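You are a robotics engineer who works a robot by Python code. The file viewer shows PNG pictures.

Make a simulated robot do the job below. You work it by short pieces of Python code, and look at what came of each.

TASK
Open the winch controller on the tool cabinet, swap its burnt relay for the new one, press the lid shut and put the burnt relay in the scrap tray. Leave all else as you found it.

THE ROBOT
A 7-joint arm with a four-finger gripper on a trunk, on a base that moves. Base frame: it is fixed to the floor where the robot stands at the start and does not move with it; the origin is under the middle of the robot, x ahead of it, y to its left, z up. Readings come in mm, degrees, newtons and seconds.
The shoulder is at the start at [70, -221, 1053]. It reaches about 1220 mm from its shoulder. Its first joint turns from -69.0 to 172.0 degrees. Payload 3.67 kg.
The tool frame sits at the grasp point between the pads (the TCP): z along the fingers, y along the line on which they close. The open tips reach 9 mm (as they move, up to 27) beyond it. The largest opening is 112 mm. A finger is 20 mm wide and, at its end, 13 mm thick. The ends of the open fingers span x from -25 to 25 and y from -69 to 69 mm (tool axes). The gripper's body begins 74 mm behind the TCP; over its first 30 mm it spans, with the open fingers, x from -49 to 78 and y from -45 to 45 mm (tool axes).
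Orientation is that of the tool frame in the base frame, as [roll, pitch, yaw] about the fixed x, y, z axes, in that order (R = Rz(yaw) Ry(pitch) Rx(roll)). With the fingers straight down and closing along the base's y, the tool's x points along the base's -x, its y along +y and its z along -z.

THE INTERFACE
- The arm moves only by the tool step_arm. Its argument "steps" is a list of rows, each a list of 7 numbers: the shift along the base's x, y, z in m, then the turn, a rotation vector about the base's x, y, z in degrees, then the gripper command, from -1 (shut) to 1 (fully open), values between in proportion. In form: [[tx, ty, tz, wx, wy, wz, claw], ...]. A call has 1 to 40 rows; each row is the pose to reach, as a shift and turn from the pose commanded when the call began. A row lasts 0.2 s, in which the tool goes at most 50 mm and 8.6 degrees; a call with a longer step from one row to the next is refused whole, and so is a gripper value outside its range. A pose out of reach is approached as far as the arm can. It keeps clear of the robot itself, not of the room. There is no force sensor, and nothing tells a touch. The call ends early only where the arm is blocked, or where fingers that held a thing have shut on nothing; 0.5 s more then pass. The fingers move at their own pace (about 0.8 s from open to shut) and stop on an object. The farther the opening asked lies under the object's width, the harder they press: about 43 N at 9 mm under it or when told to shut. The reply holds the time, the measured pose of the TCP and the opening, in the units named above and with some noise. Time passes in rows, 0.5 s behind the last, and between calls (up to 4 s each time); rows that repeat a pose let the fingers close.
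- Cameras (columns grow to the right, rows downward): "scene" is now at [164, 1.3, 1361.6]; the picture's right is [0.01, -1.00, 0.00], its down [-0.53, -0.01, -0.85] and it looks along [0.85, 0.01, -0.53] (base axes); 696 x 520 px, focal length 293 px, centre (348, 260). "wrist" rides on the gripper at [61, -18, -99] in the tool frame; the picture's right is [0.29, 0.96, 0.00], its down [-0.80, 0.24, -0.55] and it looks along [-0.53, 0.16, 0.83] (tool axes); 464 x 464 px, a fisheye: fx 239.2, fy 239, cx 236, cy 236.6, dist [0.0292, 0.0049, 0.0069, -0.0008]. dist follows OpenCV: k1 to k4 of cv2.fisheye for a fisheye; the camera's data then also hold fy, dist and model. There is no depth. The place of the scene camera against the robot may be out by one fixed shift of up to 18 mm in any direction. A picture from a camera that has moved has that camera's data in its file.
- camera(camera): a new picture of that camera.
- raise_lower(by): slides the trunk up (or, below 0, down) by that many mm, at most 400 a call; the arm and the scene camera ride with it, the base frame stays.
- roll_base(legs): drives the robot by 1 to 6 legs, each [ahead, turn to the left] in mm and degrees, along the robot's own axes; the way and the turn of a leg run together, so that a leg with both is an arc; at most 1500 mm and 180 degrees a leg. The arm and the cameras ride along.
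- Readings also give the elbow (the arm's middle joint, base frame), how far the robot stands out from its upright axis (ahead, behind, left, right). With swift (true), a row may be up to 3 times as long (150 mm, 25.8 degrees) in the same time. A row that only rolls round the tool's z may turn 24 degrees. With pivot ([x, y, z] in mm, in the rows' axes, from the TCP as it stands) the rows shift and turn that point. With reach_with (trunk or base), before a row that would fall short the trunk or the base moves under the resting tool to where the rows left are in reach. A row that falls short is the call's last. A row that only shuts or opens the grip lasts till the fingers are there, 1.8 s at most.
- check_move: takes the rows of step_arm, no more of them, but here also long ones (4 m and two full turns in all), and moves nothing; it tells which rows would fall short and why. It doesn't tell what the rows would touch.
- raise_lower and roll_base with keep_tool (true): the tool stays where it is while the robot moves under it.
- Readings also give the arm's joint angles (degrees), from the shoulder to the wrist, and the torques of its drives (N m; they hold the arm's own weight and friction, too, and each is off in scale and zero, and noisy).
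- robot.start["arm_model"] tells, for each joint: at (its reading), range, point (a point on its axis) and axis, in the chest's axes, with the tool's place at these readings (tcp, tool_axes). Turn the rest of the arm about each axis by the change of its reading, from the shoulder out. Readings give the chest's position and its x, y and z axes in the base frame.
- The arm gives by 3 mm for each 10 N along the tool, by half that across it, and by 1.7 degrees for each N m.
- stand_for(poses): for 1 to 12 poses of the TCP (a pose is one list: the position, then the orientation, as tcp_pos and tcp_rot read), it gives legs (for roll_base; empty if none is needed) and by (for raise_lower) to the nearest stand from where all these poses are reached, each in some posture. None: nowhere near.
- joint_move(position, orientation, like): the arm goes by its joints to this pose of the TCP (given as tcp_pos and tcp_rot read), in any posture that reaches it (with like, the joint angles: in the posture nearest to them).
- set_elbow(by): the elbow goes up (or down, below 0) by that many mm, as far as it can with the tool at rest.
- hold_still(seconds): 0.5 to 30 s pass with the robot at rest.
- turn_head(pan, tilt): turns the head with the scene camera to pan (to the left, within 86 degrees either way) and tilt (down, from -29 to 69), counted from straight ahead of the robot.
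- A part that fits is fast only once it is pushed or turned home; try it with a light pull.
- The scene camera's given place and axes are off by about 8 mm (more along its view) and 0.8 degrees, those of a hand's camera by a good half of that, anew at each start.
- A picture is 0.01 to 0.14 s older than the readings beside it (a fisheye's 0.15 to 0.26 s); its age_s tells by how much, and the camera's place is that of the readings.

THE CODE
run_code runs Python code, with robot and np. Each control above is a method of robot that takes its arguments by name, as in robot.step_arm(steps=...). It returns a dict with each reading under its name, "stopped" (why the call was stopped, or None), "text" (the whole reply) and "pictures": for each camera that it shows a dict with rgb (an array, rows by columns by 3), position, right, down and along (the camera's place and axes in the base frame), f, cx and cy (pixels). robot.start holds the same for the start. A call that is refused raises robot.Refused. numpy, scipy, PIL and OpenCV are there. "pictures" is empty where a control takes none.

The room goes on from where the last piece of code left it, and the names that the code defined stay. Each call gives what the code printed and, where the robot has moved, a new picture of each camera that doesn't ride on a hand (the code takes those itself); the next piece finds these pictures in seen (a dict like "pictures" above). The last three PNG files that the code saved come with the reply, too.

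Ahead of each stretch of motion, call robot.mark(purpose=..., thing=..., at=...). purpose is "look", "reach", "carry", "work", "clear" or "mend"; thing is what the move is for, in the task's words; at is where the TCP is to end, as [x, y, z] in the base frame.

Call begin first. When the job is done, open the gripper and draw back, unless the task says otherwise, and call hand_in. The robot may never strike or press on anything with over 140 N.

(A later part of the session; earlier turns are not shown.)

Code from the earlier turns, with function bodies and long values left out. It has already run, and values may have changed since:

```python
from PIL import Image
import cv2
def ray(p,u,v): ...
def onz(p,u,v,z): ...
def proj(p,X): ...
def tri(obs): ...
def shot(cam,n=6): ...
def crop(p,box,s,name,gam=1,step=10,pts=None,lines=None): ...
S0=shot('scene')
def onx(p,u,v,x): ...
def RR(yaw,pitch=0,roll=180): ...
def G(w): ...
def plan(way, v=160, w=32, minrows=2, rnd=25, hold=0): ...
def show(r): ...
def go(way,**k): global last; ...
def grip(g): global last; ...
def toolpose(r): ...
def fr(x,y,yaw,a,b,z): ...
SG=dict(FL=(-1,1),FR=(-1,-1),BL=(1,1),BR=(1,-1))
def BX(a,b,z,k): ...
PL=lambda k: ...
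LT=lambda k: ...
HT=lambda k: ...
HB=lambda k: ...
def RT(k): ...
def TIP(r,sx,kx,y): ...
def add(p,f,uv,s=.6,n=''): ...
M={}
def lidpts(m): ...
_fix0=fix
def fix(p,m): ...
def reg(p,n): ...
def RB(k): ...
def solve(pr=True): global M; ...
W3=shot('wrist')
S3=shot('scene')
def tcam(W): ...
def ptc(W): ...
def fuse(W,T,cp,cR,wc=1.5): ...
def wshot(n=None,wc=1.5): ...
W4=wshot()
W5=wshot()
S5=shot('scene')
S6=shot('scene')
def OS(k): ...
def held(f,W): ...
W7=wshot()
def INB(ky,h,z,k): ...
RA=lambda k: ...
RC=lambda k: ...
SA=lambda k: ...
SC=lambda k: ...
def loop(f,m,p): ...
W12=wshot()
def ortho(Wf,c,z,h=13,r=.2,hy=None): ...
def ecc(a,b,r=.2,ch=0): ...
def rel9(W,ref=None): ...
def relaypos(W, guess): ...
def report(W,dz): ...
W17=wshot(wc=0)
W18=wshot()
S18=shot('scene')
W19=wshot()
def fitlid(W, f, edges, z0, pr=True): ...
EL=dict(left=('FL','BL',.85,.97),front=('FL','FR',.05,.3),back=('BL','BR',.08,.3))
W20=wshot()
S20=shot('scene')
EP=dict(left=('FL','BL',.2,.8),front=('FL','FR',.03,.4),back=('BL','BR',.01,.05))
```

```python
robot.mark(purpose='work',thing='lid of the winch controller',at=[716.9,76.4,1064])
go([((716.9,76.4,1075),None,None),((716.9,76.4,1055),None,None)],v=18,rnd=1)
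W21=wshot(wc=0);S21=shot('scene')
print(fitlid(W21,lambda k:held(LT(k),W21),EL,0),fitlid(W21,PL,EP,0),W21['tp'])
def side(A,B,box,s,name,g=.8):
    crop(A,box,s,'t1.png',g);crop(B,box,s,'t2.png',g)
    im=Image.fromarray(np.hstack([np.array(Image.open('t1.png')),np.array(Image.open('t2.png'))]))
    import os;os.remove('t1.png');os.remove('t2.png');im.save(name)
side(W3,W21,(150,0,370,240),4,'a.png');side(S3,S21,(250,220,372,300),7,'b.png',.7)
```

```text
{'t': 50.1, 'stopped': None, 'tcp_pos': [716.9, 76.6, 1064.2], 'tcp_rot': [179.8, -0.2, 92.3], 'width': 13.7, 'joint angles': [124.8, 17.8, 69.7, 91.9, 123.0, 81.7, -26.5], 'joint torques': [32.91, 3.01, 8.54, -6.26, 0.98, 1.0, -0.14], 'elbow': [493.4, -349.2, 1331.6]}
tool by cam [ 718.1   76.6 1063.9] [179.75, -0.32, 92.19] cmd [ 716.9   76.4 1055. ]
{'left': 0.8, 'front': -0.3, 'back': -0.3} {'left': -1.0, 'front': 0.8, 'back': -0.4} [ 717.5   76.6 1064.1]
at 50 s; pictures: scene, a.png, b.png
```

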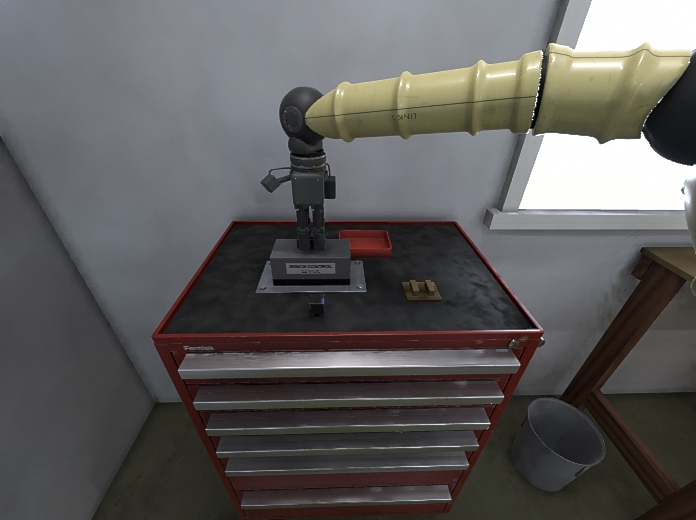

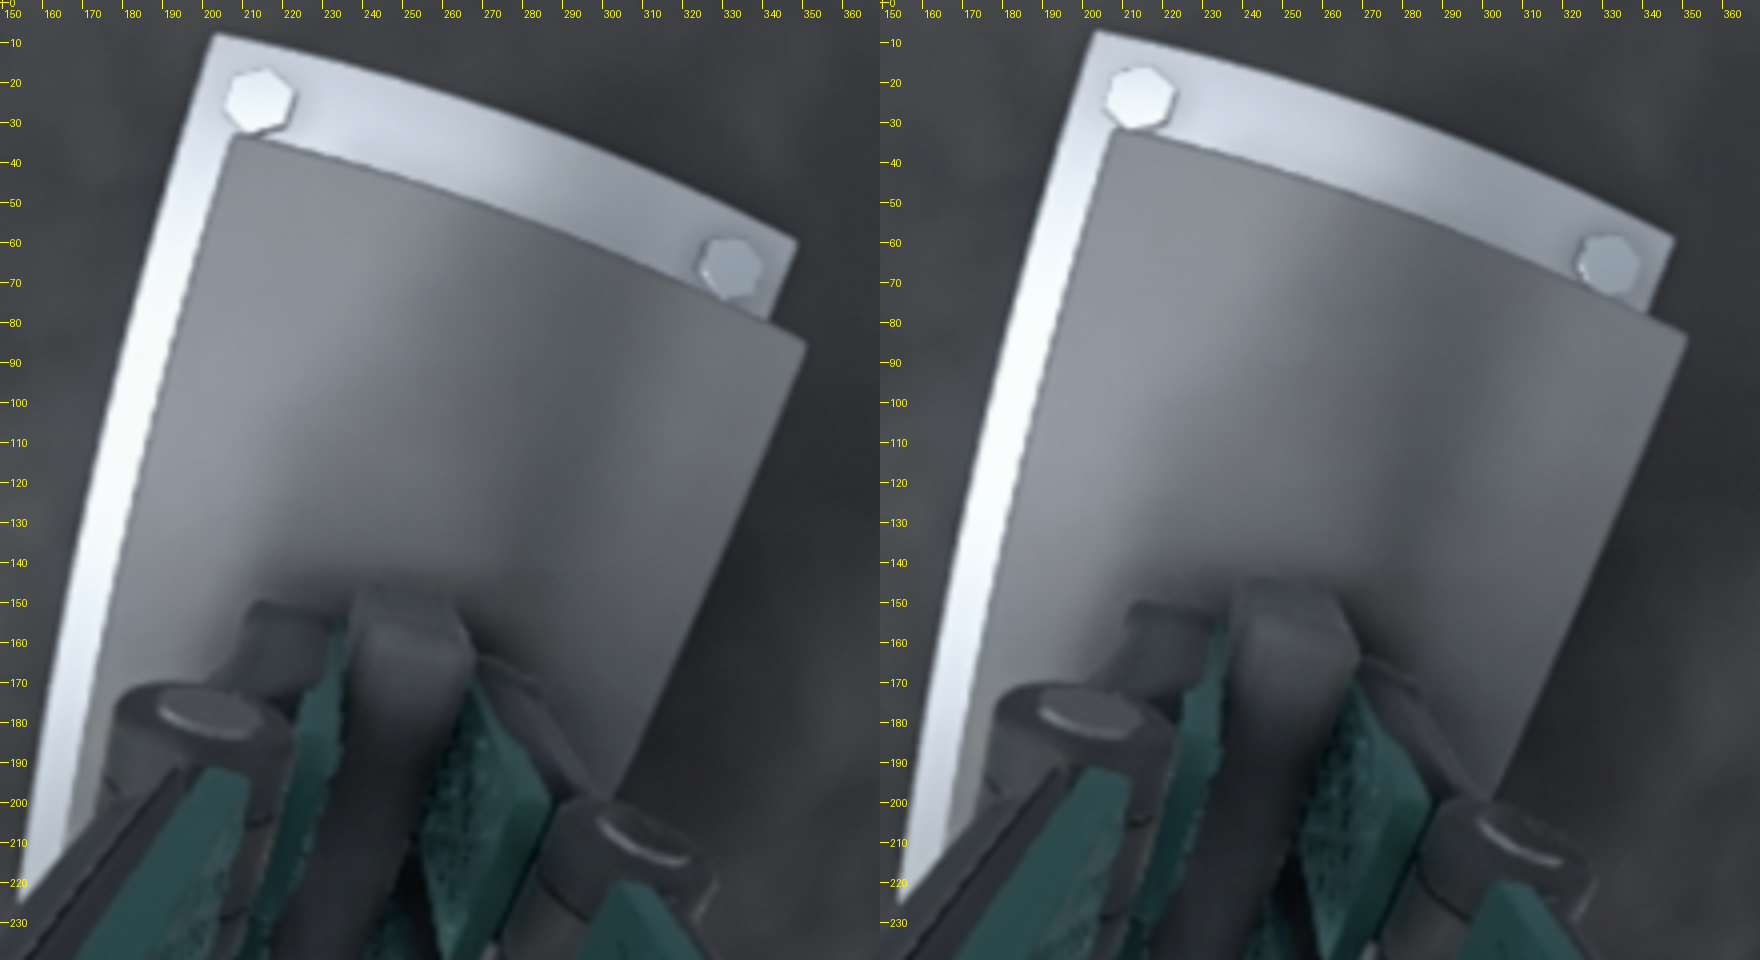

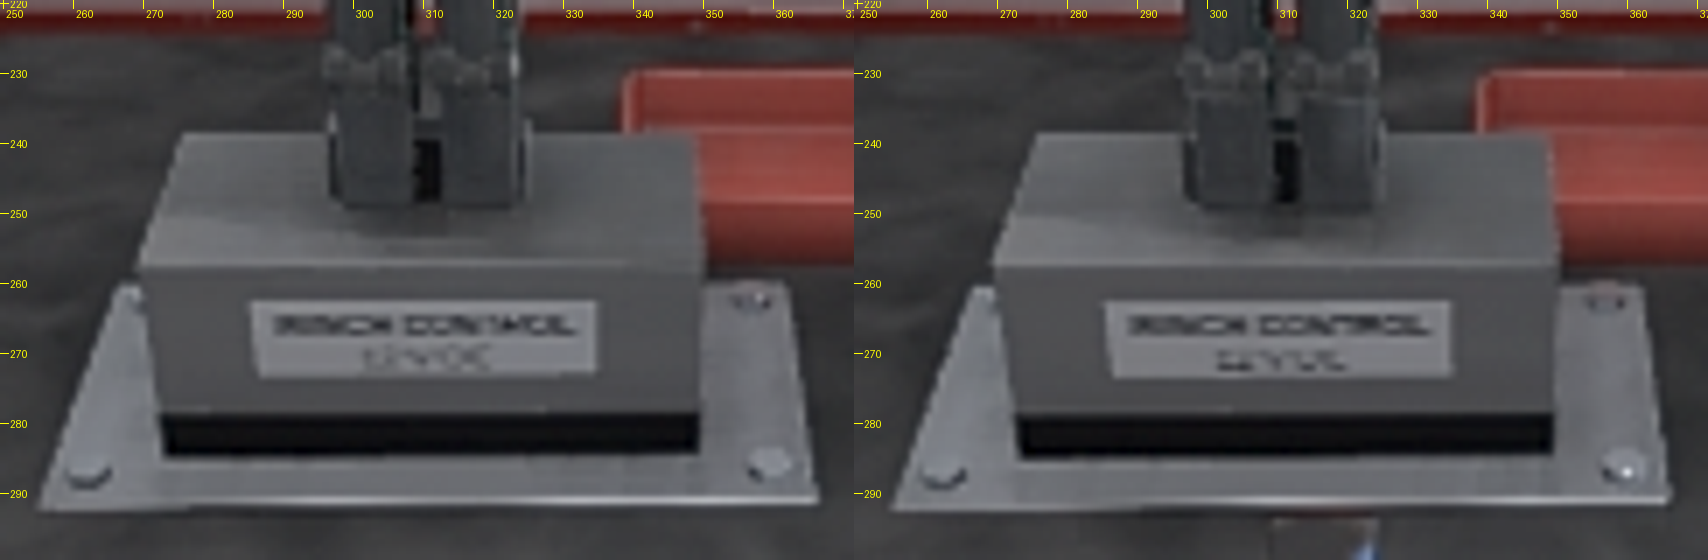

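```python
robot.mark(purpose='work',thing='lid of the winch controller',at=[716.9,76.4,1067])
go([((716.9,76.4,1067.2),None,None)],v=20)
W22=wshot(wc=0);S22=shot('scene')
side(W21,W22,(190,0,370,110),5,'a.png')
for box in[(200,10,228,32),(320,52,352,74)]:
    x0,y0,x1,y1=box;w=np.eye(2,3,dtype=np.float32)
    print(cv2.findTransformECC(W21['rgb'][y0:y1,x0:x1,1].astype(np.float32),W22['rgb'][y0:y1,x0:x1,1].astype(np.float32),w,cv2.MOTION_TRANSLATION)[1][:,2].tolist())
Sf=fix(S22,M);print(onz(Sf,307.6,303,M['rz']),onz(Sf,324.3,302.8,M['rz']))
for n,uv in dict(FR=(391,248),BR=(387,229.7),BL=(338.5,229.7)).items():print(n,onz(Sf,*uv,985))
```

```text
{'t': 51.1, 'stopped': None, 'tcp_pos': [716.9, 76.6, 1064.2], 'tcp_rot': [179.8, -0.2, 92.3], 'width': 13.7, 'joint angles': [124.9, 17.8, 69.8, 92.0, 123.0, 81.8, -26.5], 'joint torques': [49.75, 7.77, 19.17, -14.15, 0.0, 0.69, -0.16], 'elbow': [493.2, -347.4, 1330.0]}
tool by cam [ 718.1   76.7 1063.9] [179.79, -0.31, 92.19] cmd [ 716.9   76.4 1067.2]
[-0.6952618360519409, -0.7955299615859985]
[0.04425719380378723, -0.2643013596534729]
[583.3  71.8 995.8] [584.7  41.8 995.8]
FR [ 803.2 -105.5  985. ]
BR [ 901.5 -106.   985. ]
BL [895.7  26.5 985. ]
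at 51 s; pictures: scene, a.png
```

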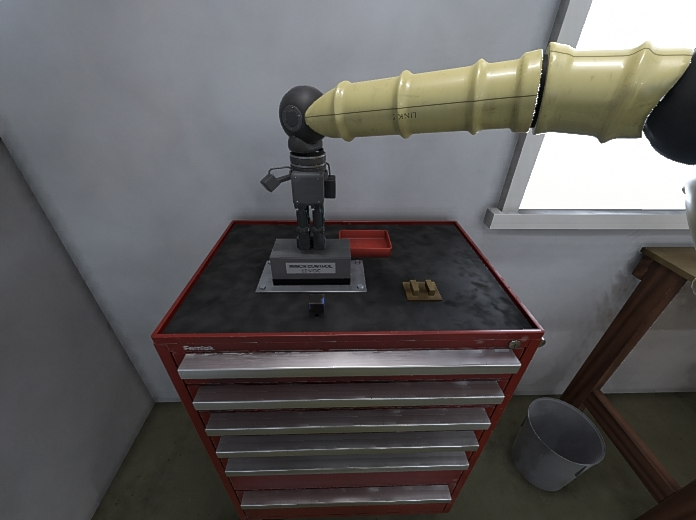

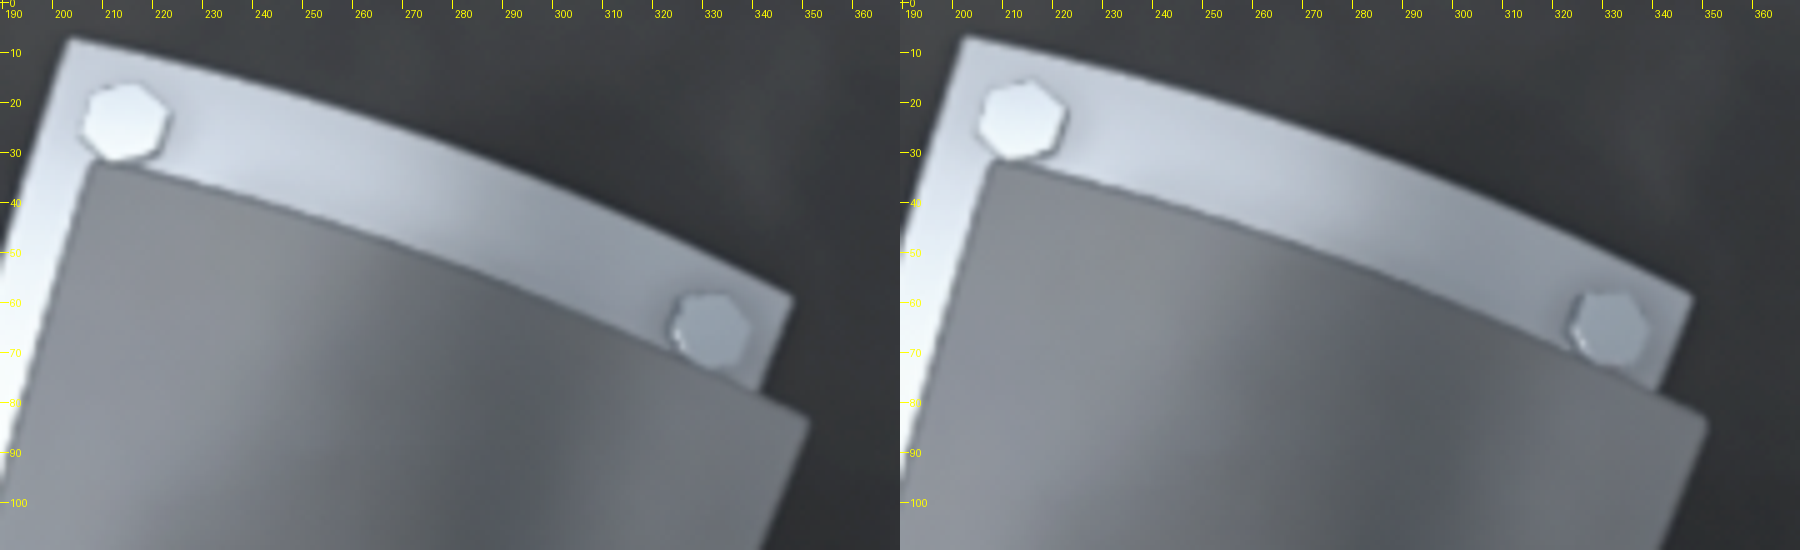

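```python
robot.mark(purpose='clear',thing='lid of the winch controller',at=[716.9,76.4,1108])
grip(G(44))
robot.mark(purpose='reach',thing='burnt relay',at=[598,58,1002])
go([((716.9,76.4,1115),None,None),((598,58,1110),None,None),((598,58,1002),None,None)],v=130,rnd=25)
W23=wshot();S23=shot('scene')
side(W12,W23,(150,110,330,300),4,'a.png',.6);side(S0,S23,(250,220,400,330),6,'b.png',.7)
print(robot.check_move(steps=plan([((598,58,1125),None,None),((850,-41,1125),None,None),((850,-41,1005),None,None)])[0])['text'])
```

```text
{'t': 52.1, 'stopped': None, 'tcp_pos': [716.5, 76.6, 1068.5], 'tcp_rot': [180.0, 0.2, 92.4], 'width': 43.7, 'joint angles': [125.2, 17.6, 69.8, 91.7, 123.1, 82.3, -26.5], 'joint torques': [43.64, 5.78, 15.09, -12.83, -0.04, 0.2, -0.29], 'elbow': [490.0, -347.8, 1334.7]}
{'t': 55.3, 'stopped': None, 'tcp_pos': [597.5, 57.2, 1002.4], 'tcp_rot': [180.0, 0.2, 92.4], 'width': 43.7, 'joint angles': [127.2, 22.7, 68.3, 112.0, 120.3, 73.8, -14.0], 'joint torques': [38.22, 5.08, 14.79, -11.83, -0.12, -0.01, -0.15], 'elbow': [473.3, -389.1, 1340.5]}
tool by cam [ 597.4   57.7 1001.8] [179.93, 0.13, 92.03] cmd [ 598.   58. 1002.]
every row is in reach
at 55 s; pictures: scene, a.png, b.png
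```

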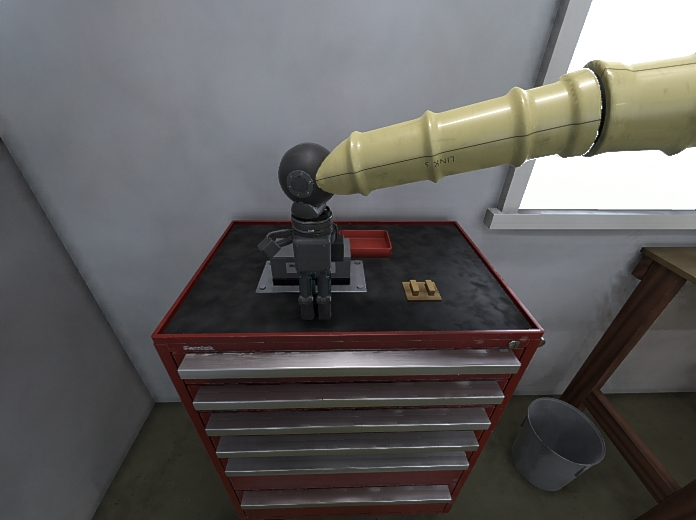

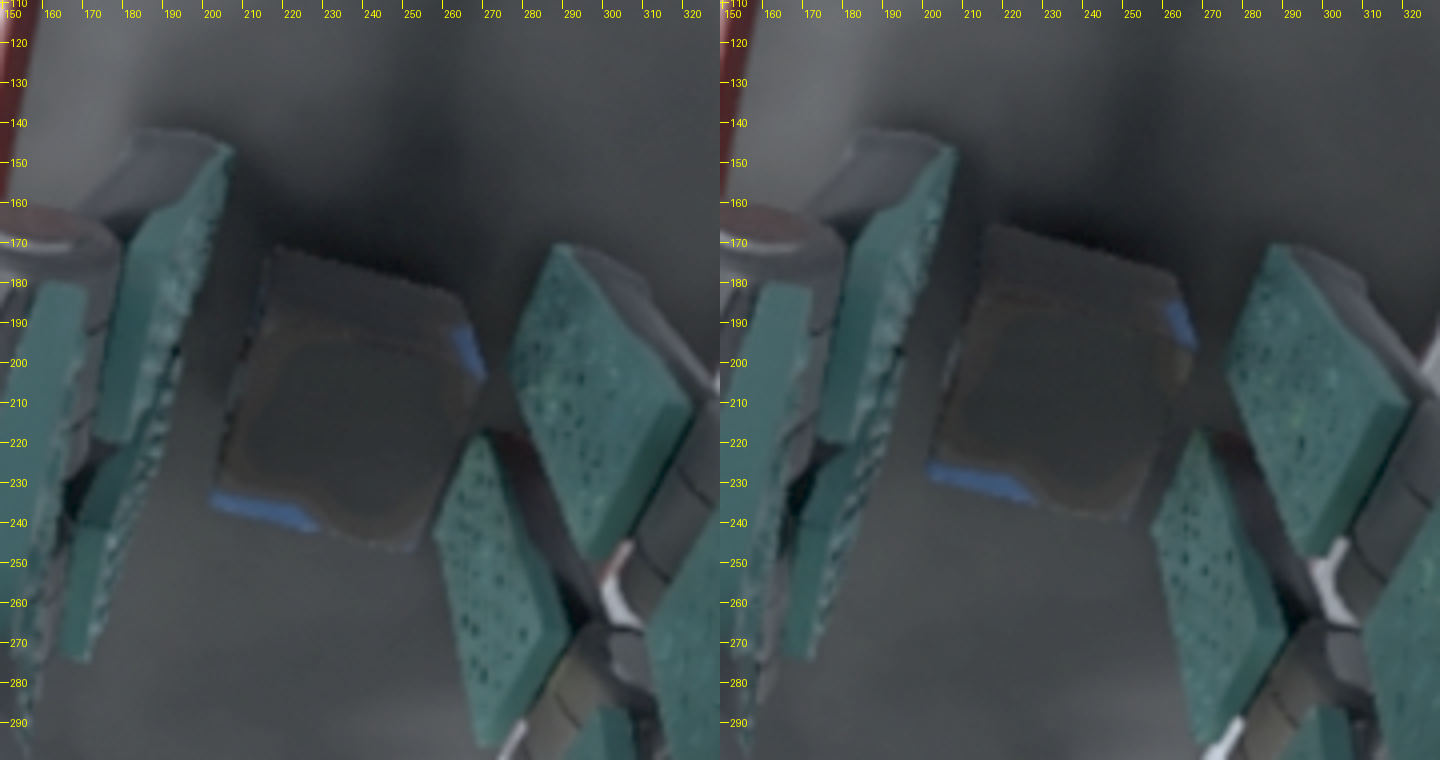

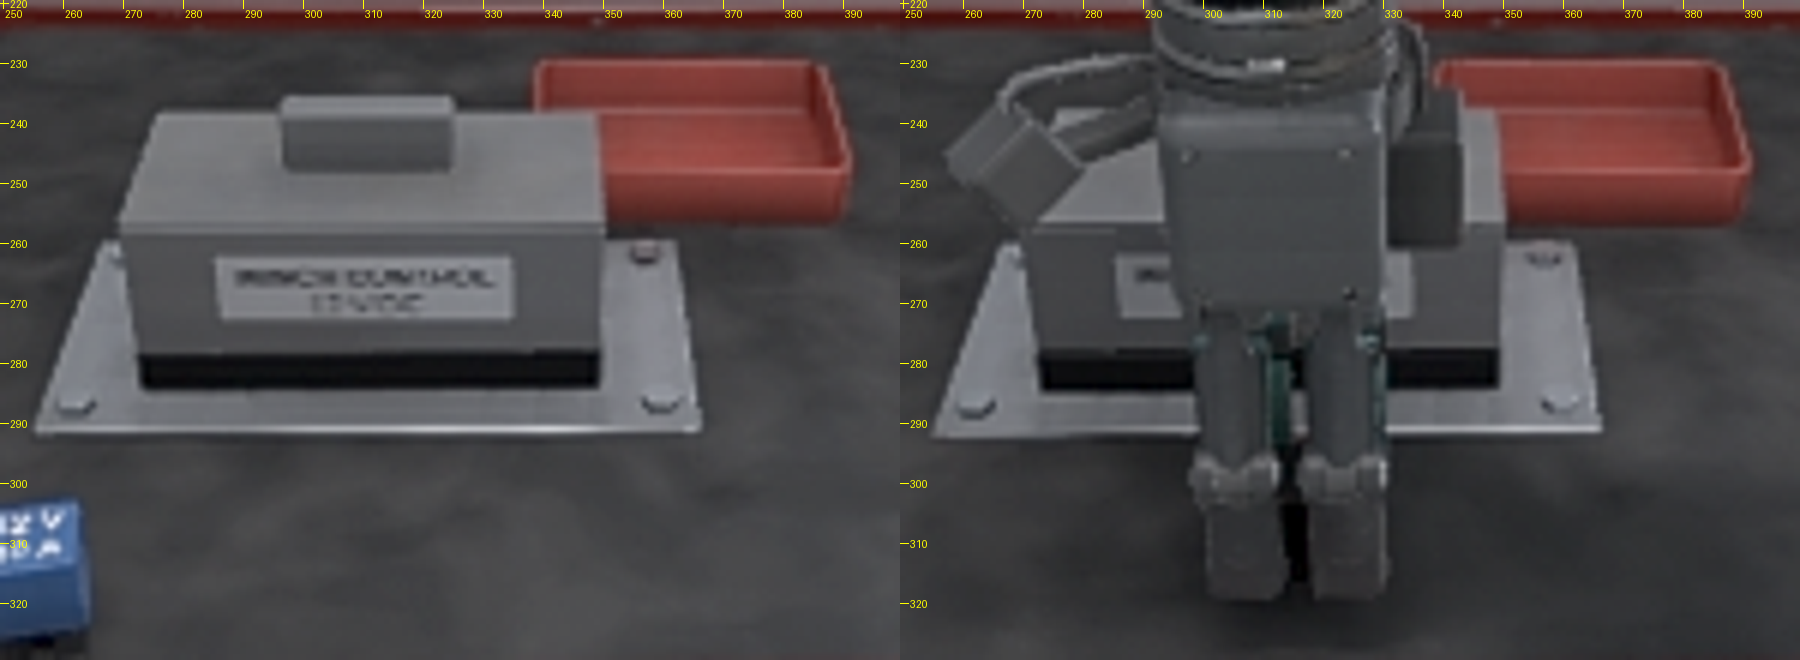

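```python
Wf=fix(W5,M);a=onz(Wf,321,25,985);b=onz(Wf,429,88,985);print(a,b)
assert abs((a[0]+b[0])/2-852)<6
grip(-1)
robot.mark(purpose='carry',thing='burnt relay',at=[850,-41,1004.5])
go([((598,58,1108),None,None),((850,-41,1105),None,None),((850,-41,1004.8),None,None)],v=125,rnd=28)
W24=wshot();S24=shot('scene')
crop(W24,(0,0,464,464),2,'a.png',.8,step=50);crop(S24,(320,190,410,270),9,'b.png',.7)
```

```text
[ 804.8 -105.3  985. ] [897.3 -99.6 985. ]
{'t': 55.9, 'stopped': None, 'tcp_pos': [598.0, 57.7, 1002.0], 'tcp_rot': [180.0, 0.2, 92.4], 'width': 28.1, 'joint angles': [127.1, 22.6, 68.3, 112.0, 120.4, 73.8, -14.0], 'joint torques': [38.84, 3.41, 15.11, -11.65, -0.01, 0.17, -0.23], 'elbow': [470.9, -388.3, 1339.5]}
{'t': 61.1, 'stopped': None, 'tcp_pos': [848.8, -42.6, 1005.3], 'tcp_rot': [-179.9, 0.1, 92.2], 'width': 28.1, 'joint angles': [117.4, 22.1, 65.9, 79.0, 117.4, 83.3, -42.5], 'joint torques': [48.13, 2.73, 15.63, -11.3, -0.09, 0.2, -0.21], 'elbow': [517.0, -386.5, 1267.7]}
tool by cam [ 848.9  -42.4 1004.8] [-179.89, 0.01, 92.1] cmd [ 850.   -41.  1004.8]
at 61 s; pictures: scene, a.png, b.png
```

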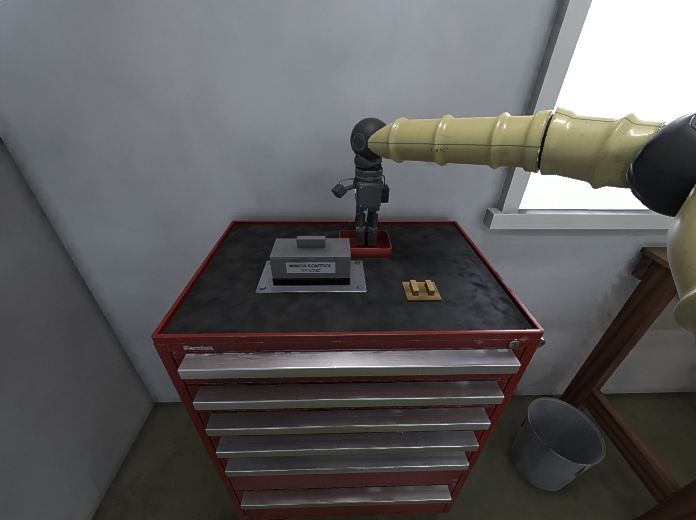

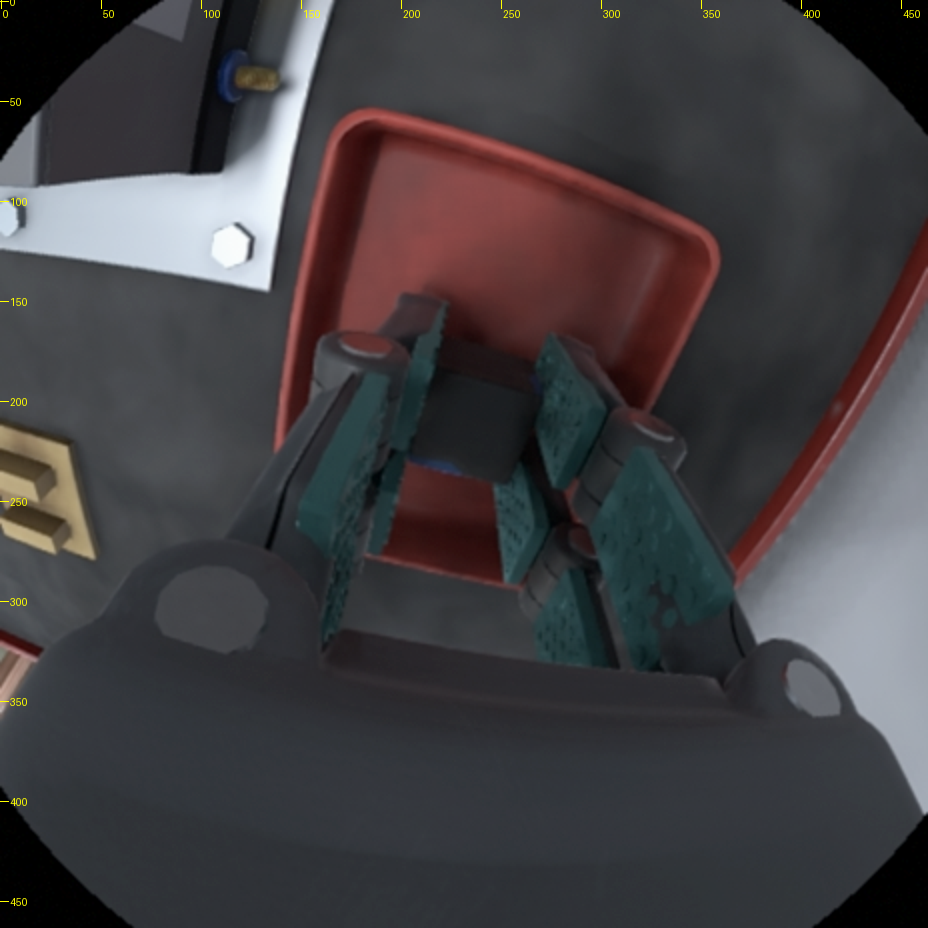

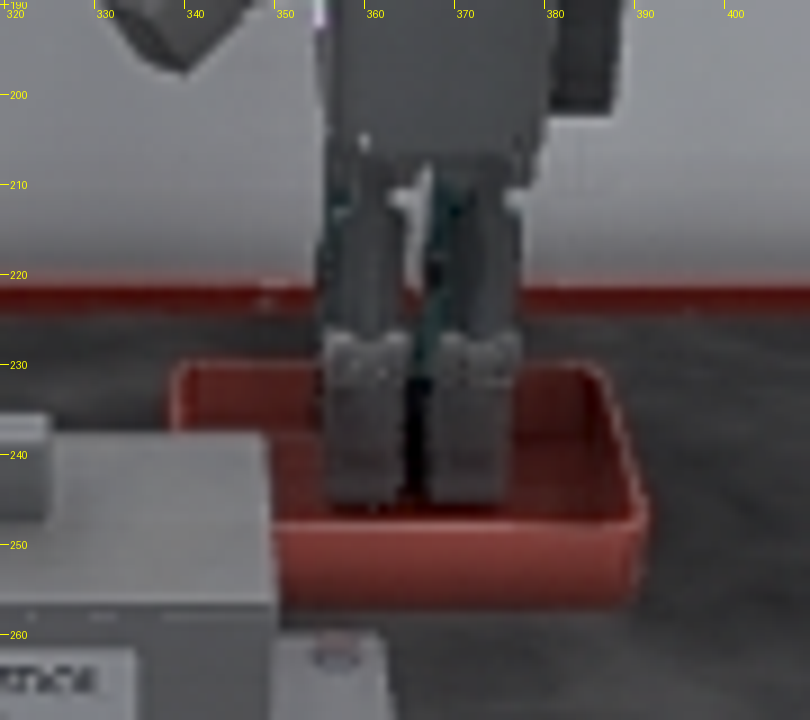

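```python
robot.mark(purpose='clear',thing='burnt relay',at=[770,-60,1200])
grip(G(42))
go([((850,-41,1075),None,G(42)),((770,-60,1200),None,1.0)],v=150,rnd=25)
W25=wshot();S25=shot('scene')
crop(W25,(0,0,464,464),2,'a.png',.8,step=50);side(S0,S25,(240,215,450,335),4,'b.png',.7)
crop(S25,(250,220,400,300),9,'c.png',.7)
```

```text
{'t': 61.6, 'stopped': None, 'tcp_pos': [849.7, -41.7, 1005.2], 'tcp_rot': [-179.9, 0.1, 92.2], 'width': 41.7, 'joint angles': [117.3, 22.0, 65.9, 78.9, 117.4, 83.3, -42.5], 'joint torques': [50.15, 2.54, 15.78, -10.88, -0.09, 0.03, -0.13], 'elbow': [517.0, -386.5, 1267.7]}
{'t': 64.2, 'stopped': None, 'tcp_pos': [768.9, -59.5, 1200.2], 'tcp_rot': [179.8, 0.0, 92.4], 'width': 112.1, 'joint angles': [129.8, 25.5, 71.1, 81.4, 124.8, 95.5, -40.6], 'joint torques': [43.3, 0.68, 15.39, -13.38, 0.13, 0.26, -0.18], 'elbow': [450.1, -414.6, 1355.8]}
tool by cam [ 769.6  -60.1 1200.3] [179.89, -0.08, 92.18] cmd [ 770.  -60. 1200.]
at 64 s; pictures: scene, a.png, b.png, c.png
```

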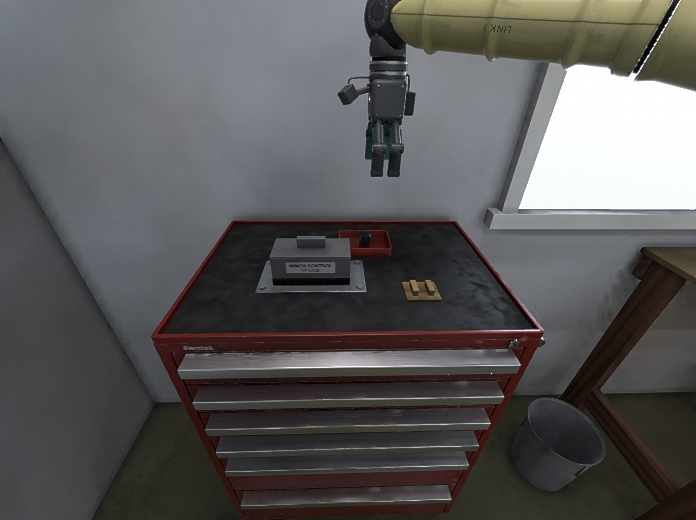

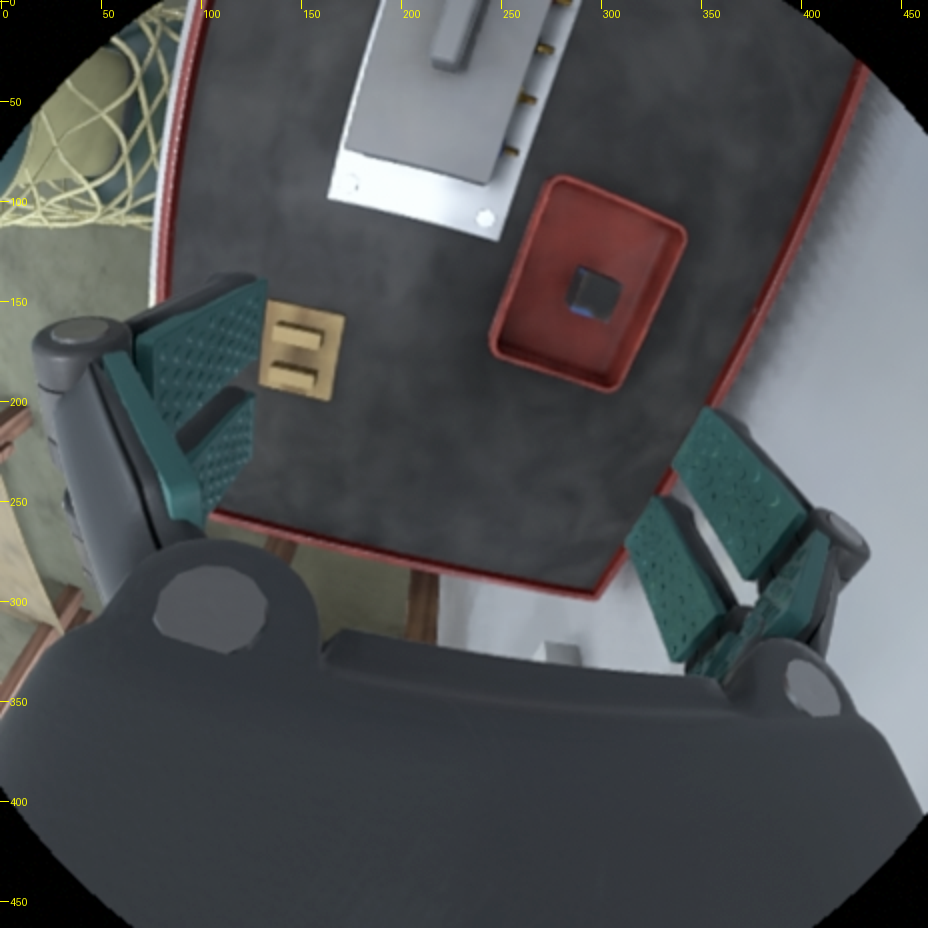

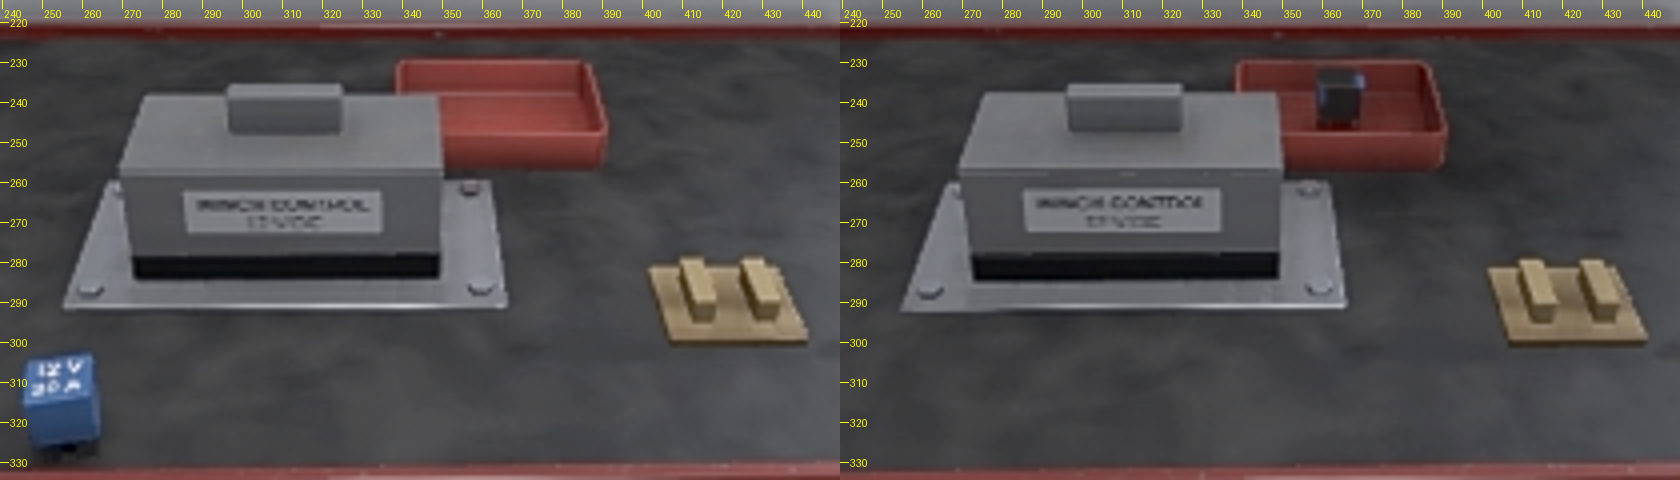

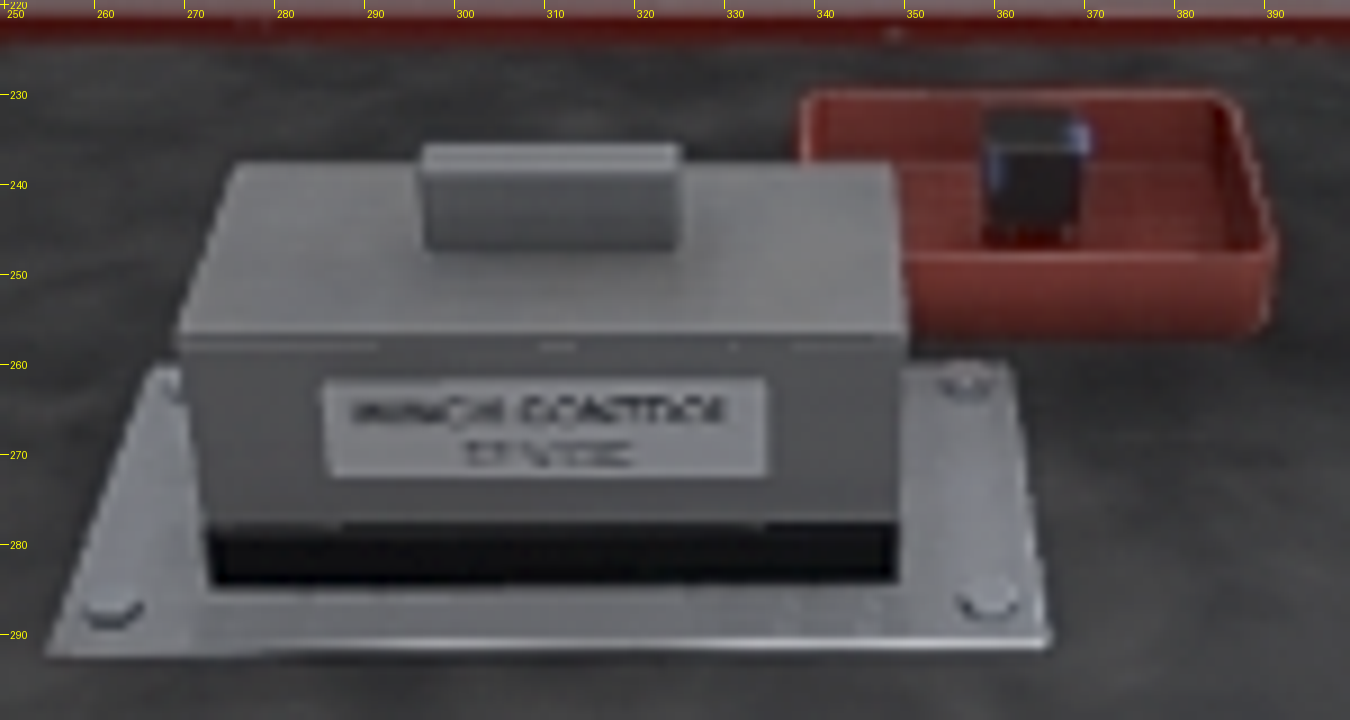

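```python
def sh(A,B,box):
    x0,y0,x1,y1=box;a=np.sqrt(A['rgb'].astype(np.float32).mean(2));b=np.sqrt(B['rgb'].astype(np.float32).mean(2))
    w=np.array([[1,0,x0],[0,1,y0]],np.float32)
    return cv2.findTransformECC(cv2.GaussianBlur(a,(0,0),1)[y0:y1,x0:x1].copy(),cv2.GaussianBlur(b,(0,0),1),w,cv2.MOTION_TRANSLATION,(3,100,1e-6),None,1)[1][:,2]-[x0,y0]
for n in 'S1 S2 S3 S21 S22 S24 S25'.split():
    B=globals()[n]
    print(n,'label',sh(S0,B,(280,254,340,275)).round(2).tolist(),'plateL',sh(S0,B,(250,283,300,297)).round(2).tolist(),'plateR',sh(S0,B,(335,283,372,297)).round(2).tolist(),'stand',sh(S0,B,(396,274,446,305)).round(2).tolist(),'drawers',sh(S0,B,(170,340,520,400)).round(2).tolist())
for n in 'S0 S1 S2 S3 S21 S22 S23 S24 S25'.split():
    g=globals()[n]['rgb'].astype(float).mean(2);out=[]
    for x0,x1 in((276,296),(300,330),(333,347)):
        c=g[274:288,x0:x1].mean(1);lo=c[6:9].min()
        top=274+((c[:7]-lo)/(c[1]-lo)).clip(0,1).sum()-.5;bot=287.5-((c[8:]-lo)/(c[12]-lo)).clip(0,1).sum()
        out.append((round(top,2),round(bot-top,2)))
    print(n,[(float(a),float(b)) for a,b in out])
Wf=fix(W24,M)
LB=lambda k:(lambda m:fr(m['bx'],m['by'],m['byaw'],SG[k][0]*m['la'],SG[k][1]*m['lb'],m['zl']-53))
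crop(W24,(0,0,170,150),7,'a.png',.5,lines=[loop(f,M,Wf) for f in(LT,PL)])
crop(W24,(70,0,150,100),10,'b.png',.45)
side(W12,W23,(330,60,464,280),5,'c.png',.5)
```

```text
S1 label [-0.02, -0.03] plateL [-0.04, -0.25] plateR [0.18, -0.14] stand [-0.01, -0.08] drawers [-0.24, 0.18]
S2 label [-0.35, 0.39] plateL [-0.2, 0.28] plateR [-0.31, 0.17] stand [-0.22, -0.07] drawers [-0.3, 0.18]
S3 label [-0.33, 0.36] plateL [-0.11, 0.25] plateR [-0.42, 0.23] stand [-0.26, -0.07] drawers [-0.22, 0.13]
S21 label [-0.25, 0.45] plateL [0.02, 0.44] plateR [-0.34, 0.12] stand [-0.37, -0.07] drawers [-0.2, 0.1]
S22 label [-0.23, 0.17] plateL [-0.09, -0.01] plateR [-0.38, 0.22] stand [0.04, -0.14] drawers [-0.17, 0.11]
S24 label [-0.23, -0.41] plateL [-0.09, 0.26] plateR [-0.06, 0.19] stand [-0.22, 0.22] drawers [-0.24, 0.16]
S25 label [-0.27, -0.45] plateL [-0.18, 0.28] plateR [-0.11, 0.16] stand [-0.29, 0.25] drawers [-0.31, 0.12]
S0 [(278.62, 6.16), (278.22, 6.26), (277.95, 6.4)]
S1 [(278.5, 6.32), (278.17, 6.36), (277.95, 6.41)]
S2 [(278.71, 6.47), (278.67, 6.2), (278.44, 6.13)]
S3 [(278.71, 6.47), (278.67, 6.18), (278.45, 6.13)]
S21 [(278.76, 6.47), (278.76, 6.31), (278.66, 6.16)]
S22 [(278.65, 6.26), (278.34, 6.23), (278.03, 6.34)]
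S23 [(278.1, 7.1), (275.5, 8.27), (277.7, 6.89)]
S24 [(278.18, 7.01), (277.87, 7.09), (277.76, 6.89)]
S25 [(278.1, 7.12), (277.83, 7.08), (277.71, 6.89)]
at 64 s; pictures: a.png, b.png, c.png
```

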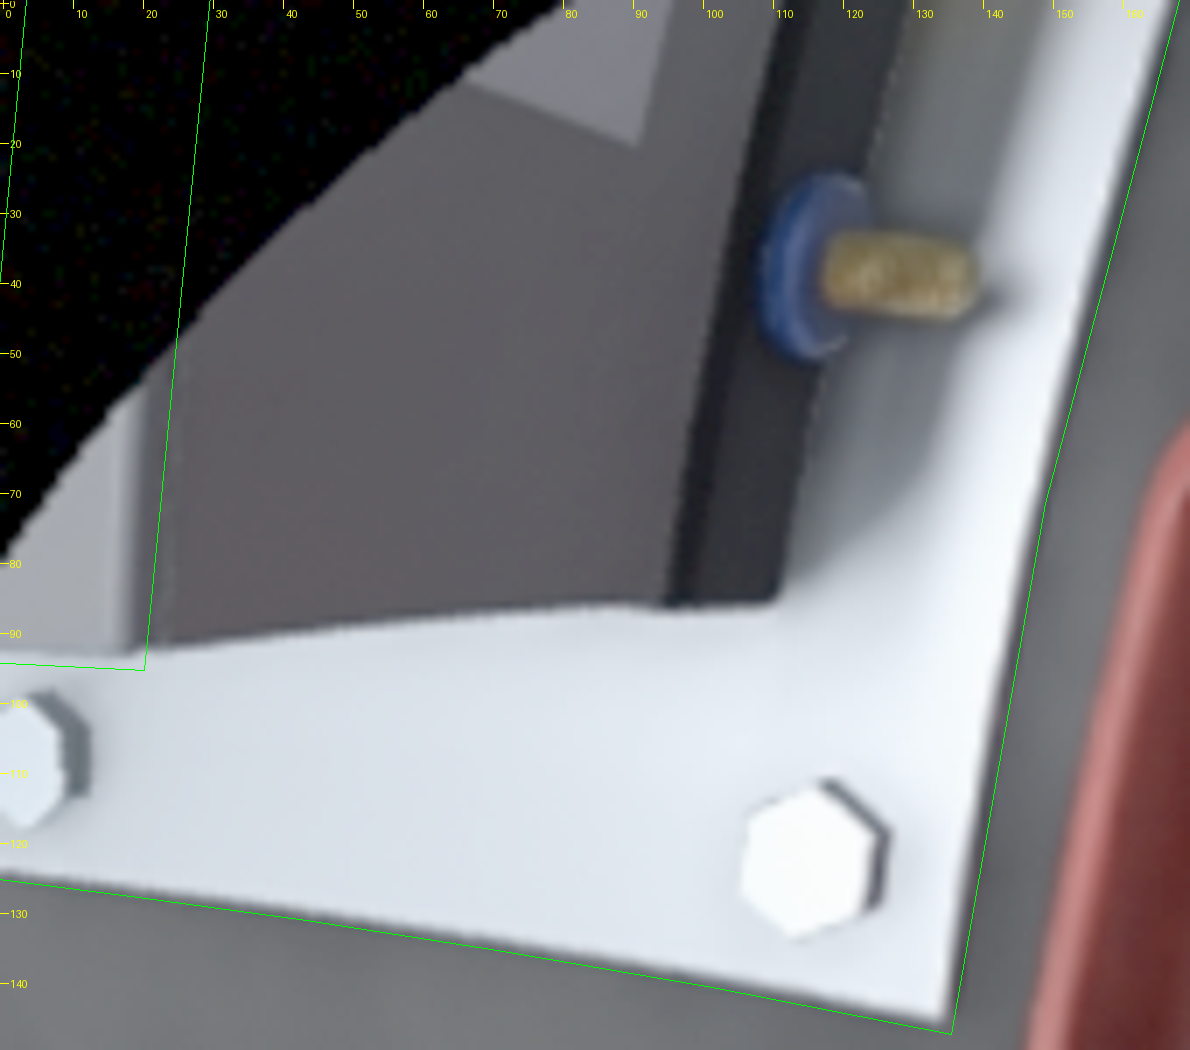

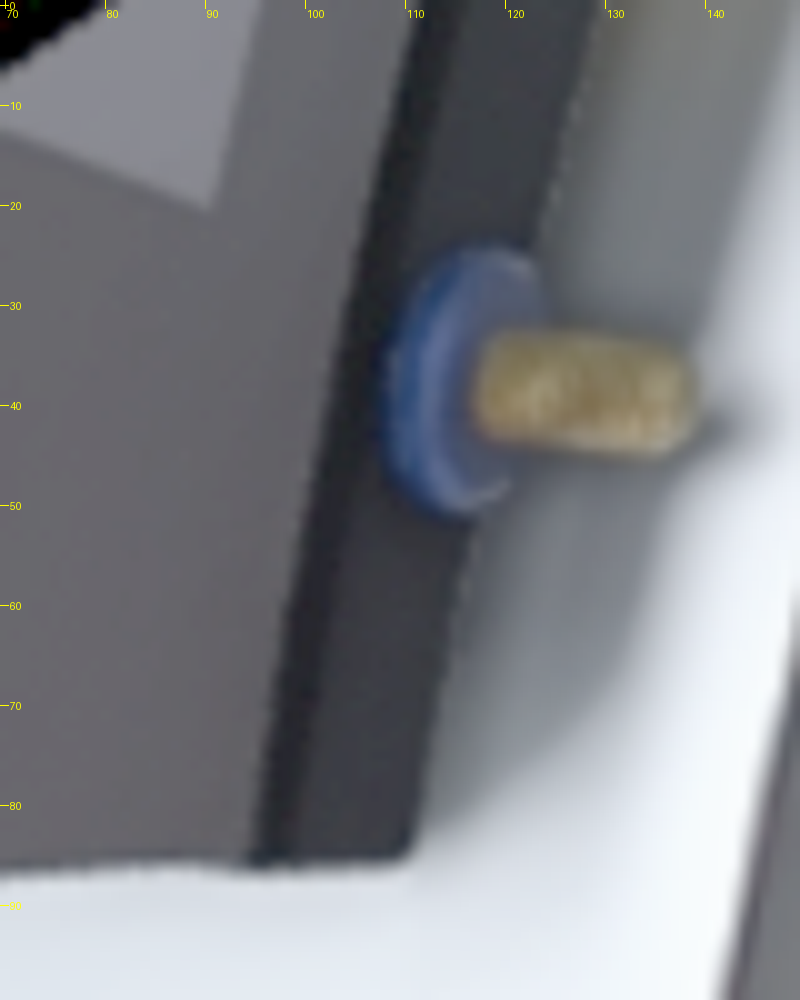

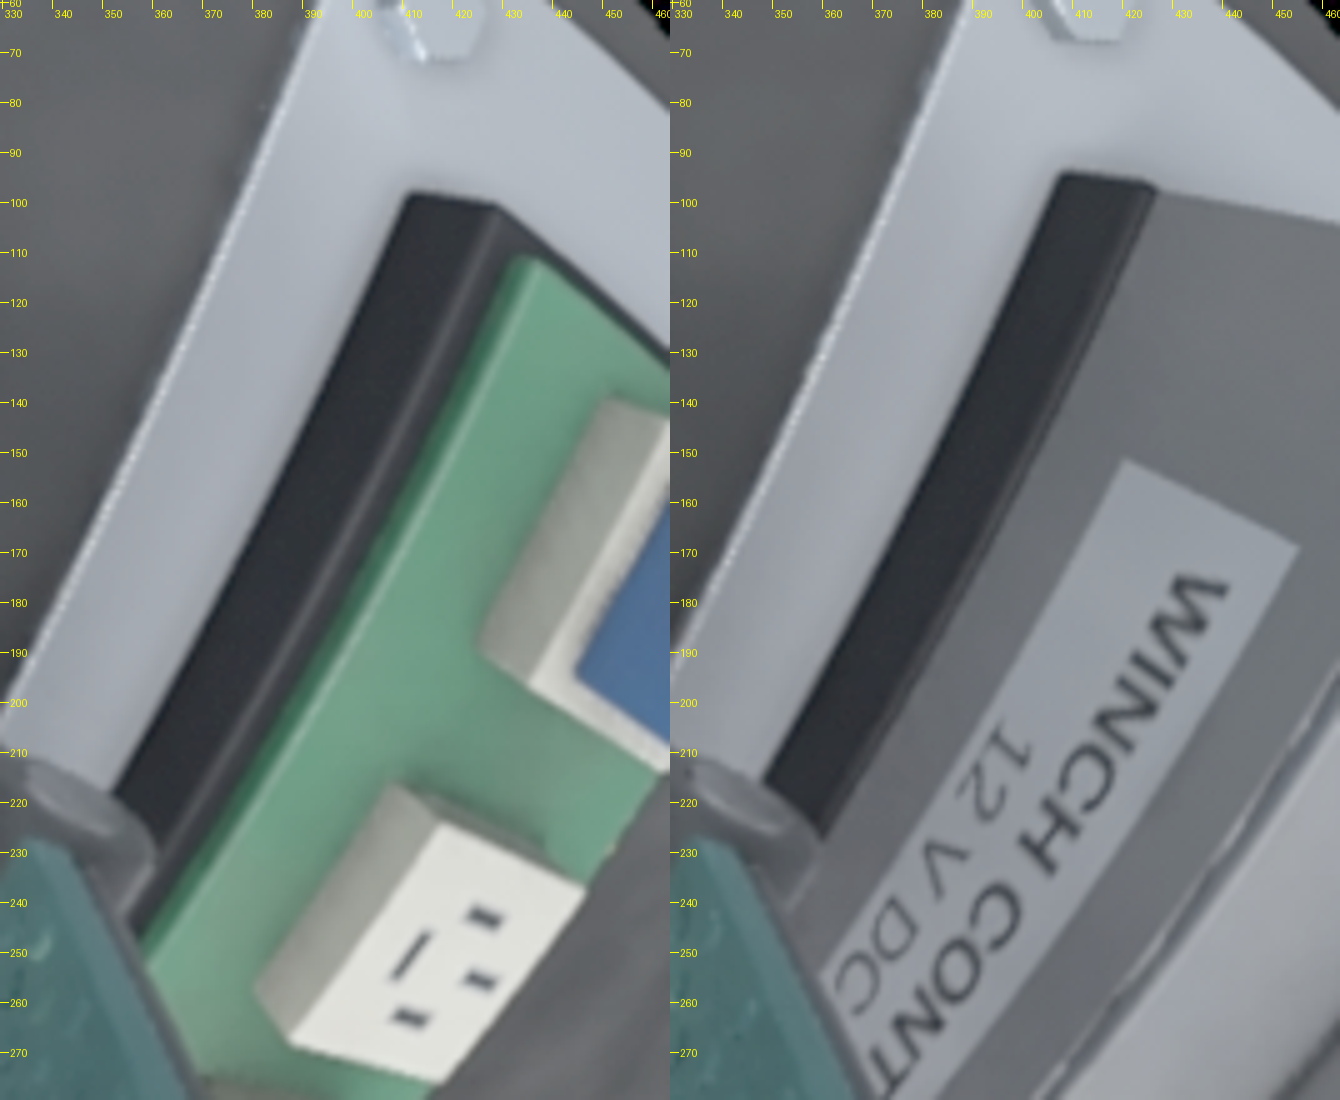

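```python
def edges(S,x0,x1):
    a=S['rgb'].astype(float);r=a[:,x0:x1,0].mean(1);b=a[:,x0:x1].mean((1,2))
    print(' top',b[244:252].round(0),' bottom',r[261:273].round(0))
for n,x in(('left',(283,292)),('mid',(308,317))):
    print(n)
    for S in(S5,S6,S18):edges(S,*x)
a=cv2.GaussianBlur(np.sqrt(S18['rgb'].astype(np.float32).mean(2)),(0,0),.8)
w=np.array([[1,0,303],[0,1,245]],np.float32)
print(cv2.findTransformECC(a[245:266,277:296].copy(),a,w,cv2.MOTION_TRANSLATION,(3,100,1e-6),None,1)[1].round(2).tolist())
side(S5,S18,(272,240,328,275),15,'a.png',.7)
```

```text
left
 top [ 34.  37.  37.  36.  67. 127. 135.  79.]  bottom [22. 23. 23. 27. 61. 80. 72. 65. 63. 59. 36. 32.]
 top [ 34.  36.  37.  35.  60. 127. 138.  80.]  bottom [22. 23. 23. 27. 62. 80. 72. 66. 63. 59. 37. 32.]
 top [ 34.  36.  37.  35.  61. 128. 139.  80.]  bottom [22. 23. 23. 27. 62. 79. 71. 65. 62. 57. 36. 32.]
mid
 top [28. 27. 27. 29. 34. 28. 28. 30.]  bottom [ 14.  15.  11.  24.  96. 116.  71.  66.  67.  61.  40.  37.]
 top [28. 27. 27. 28. 36. 28. 28. 30.]  bottom [ 14.  15.  11.  24.  95. 121.  70.  65.  65.  59.  41.  38.]
 top [ 28.  28.  27.  28.  61. 120. 138.  83.]  bottom [ 22.  23.  23.  26.  79. 122.  70.  63.  64.  57.  41.  38.]
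[[1.0, 0.0, 302.4700012207031], [0.0, 1.0, 245.0399932861328]]
at 64 s; pictures: a.png
```

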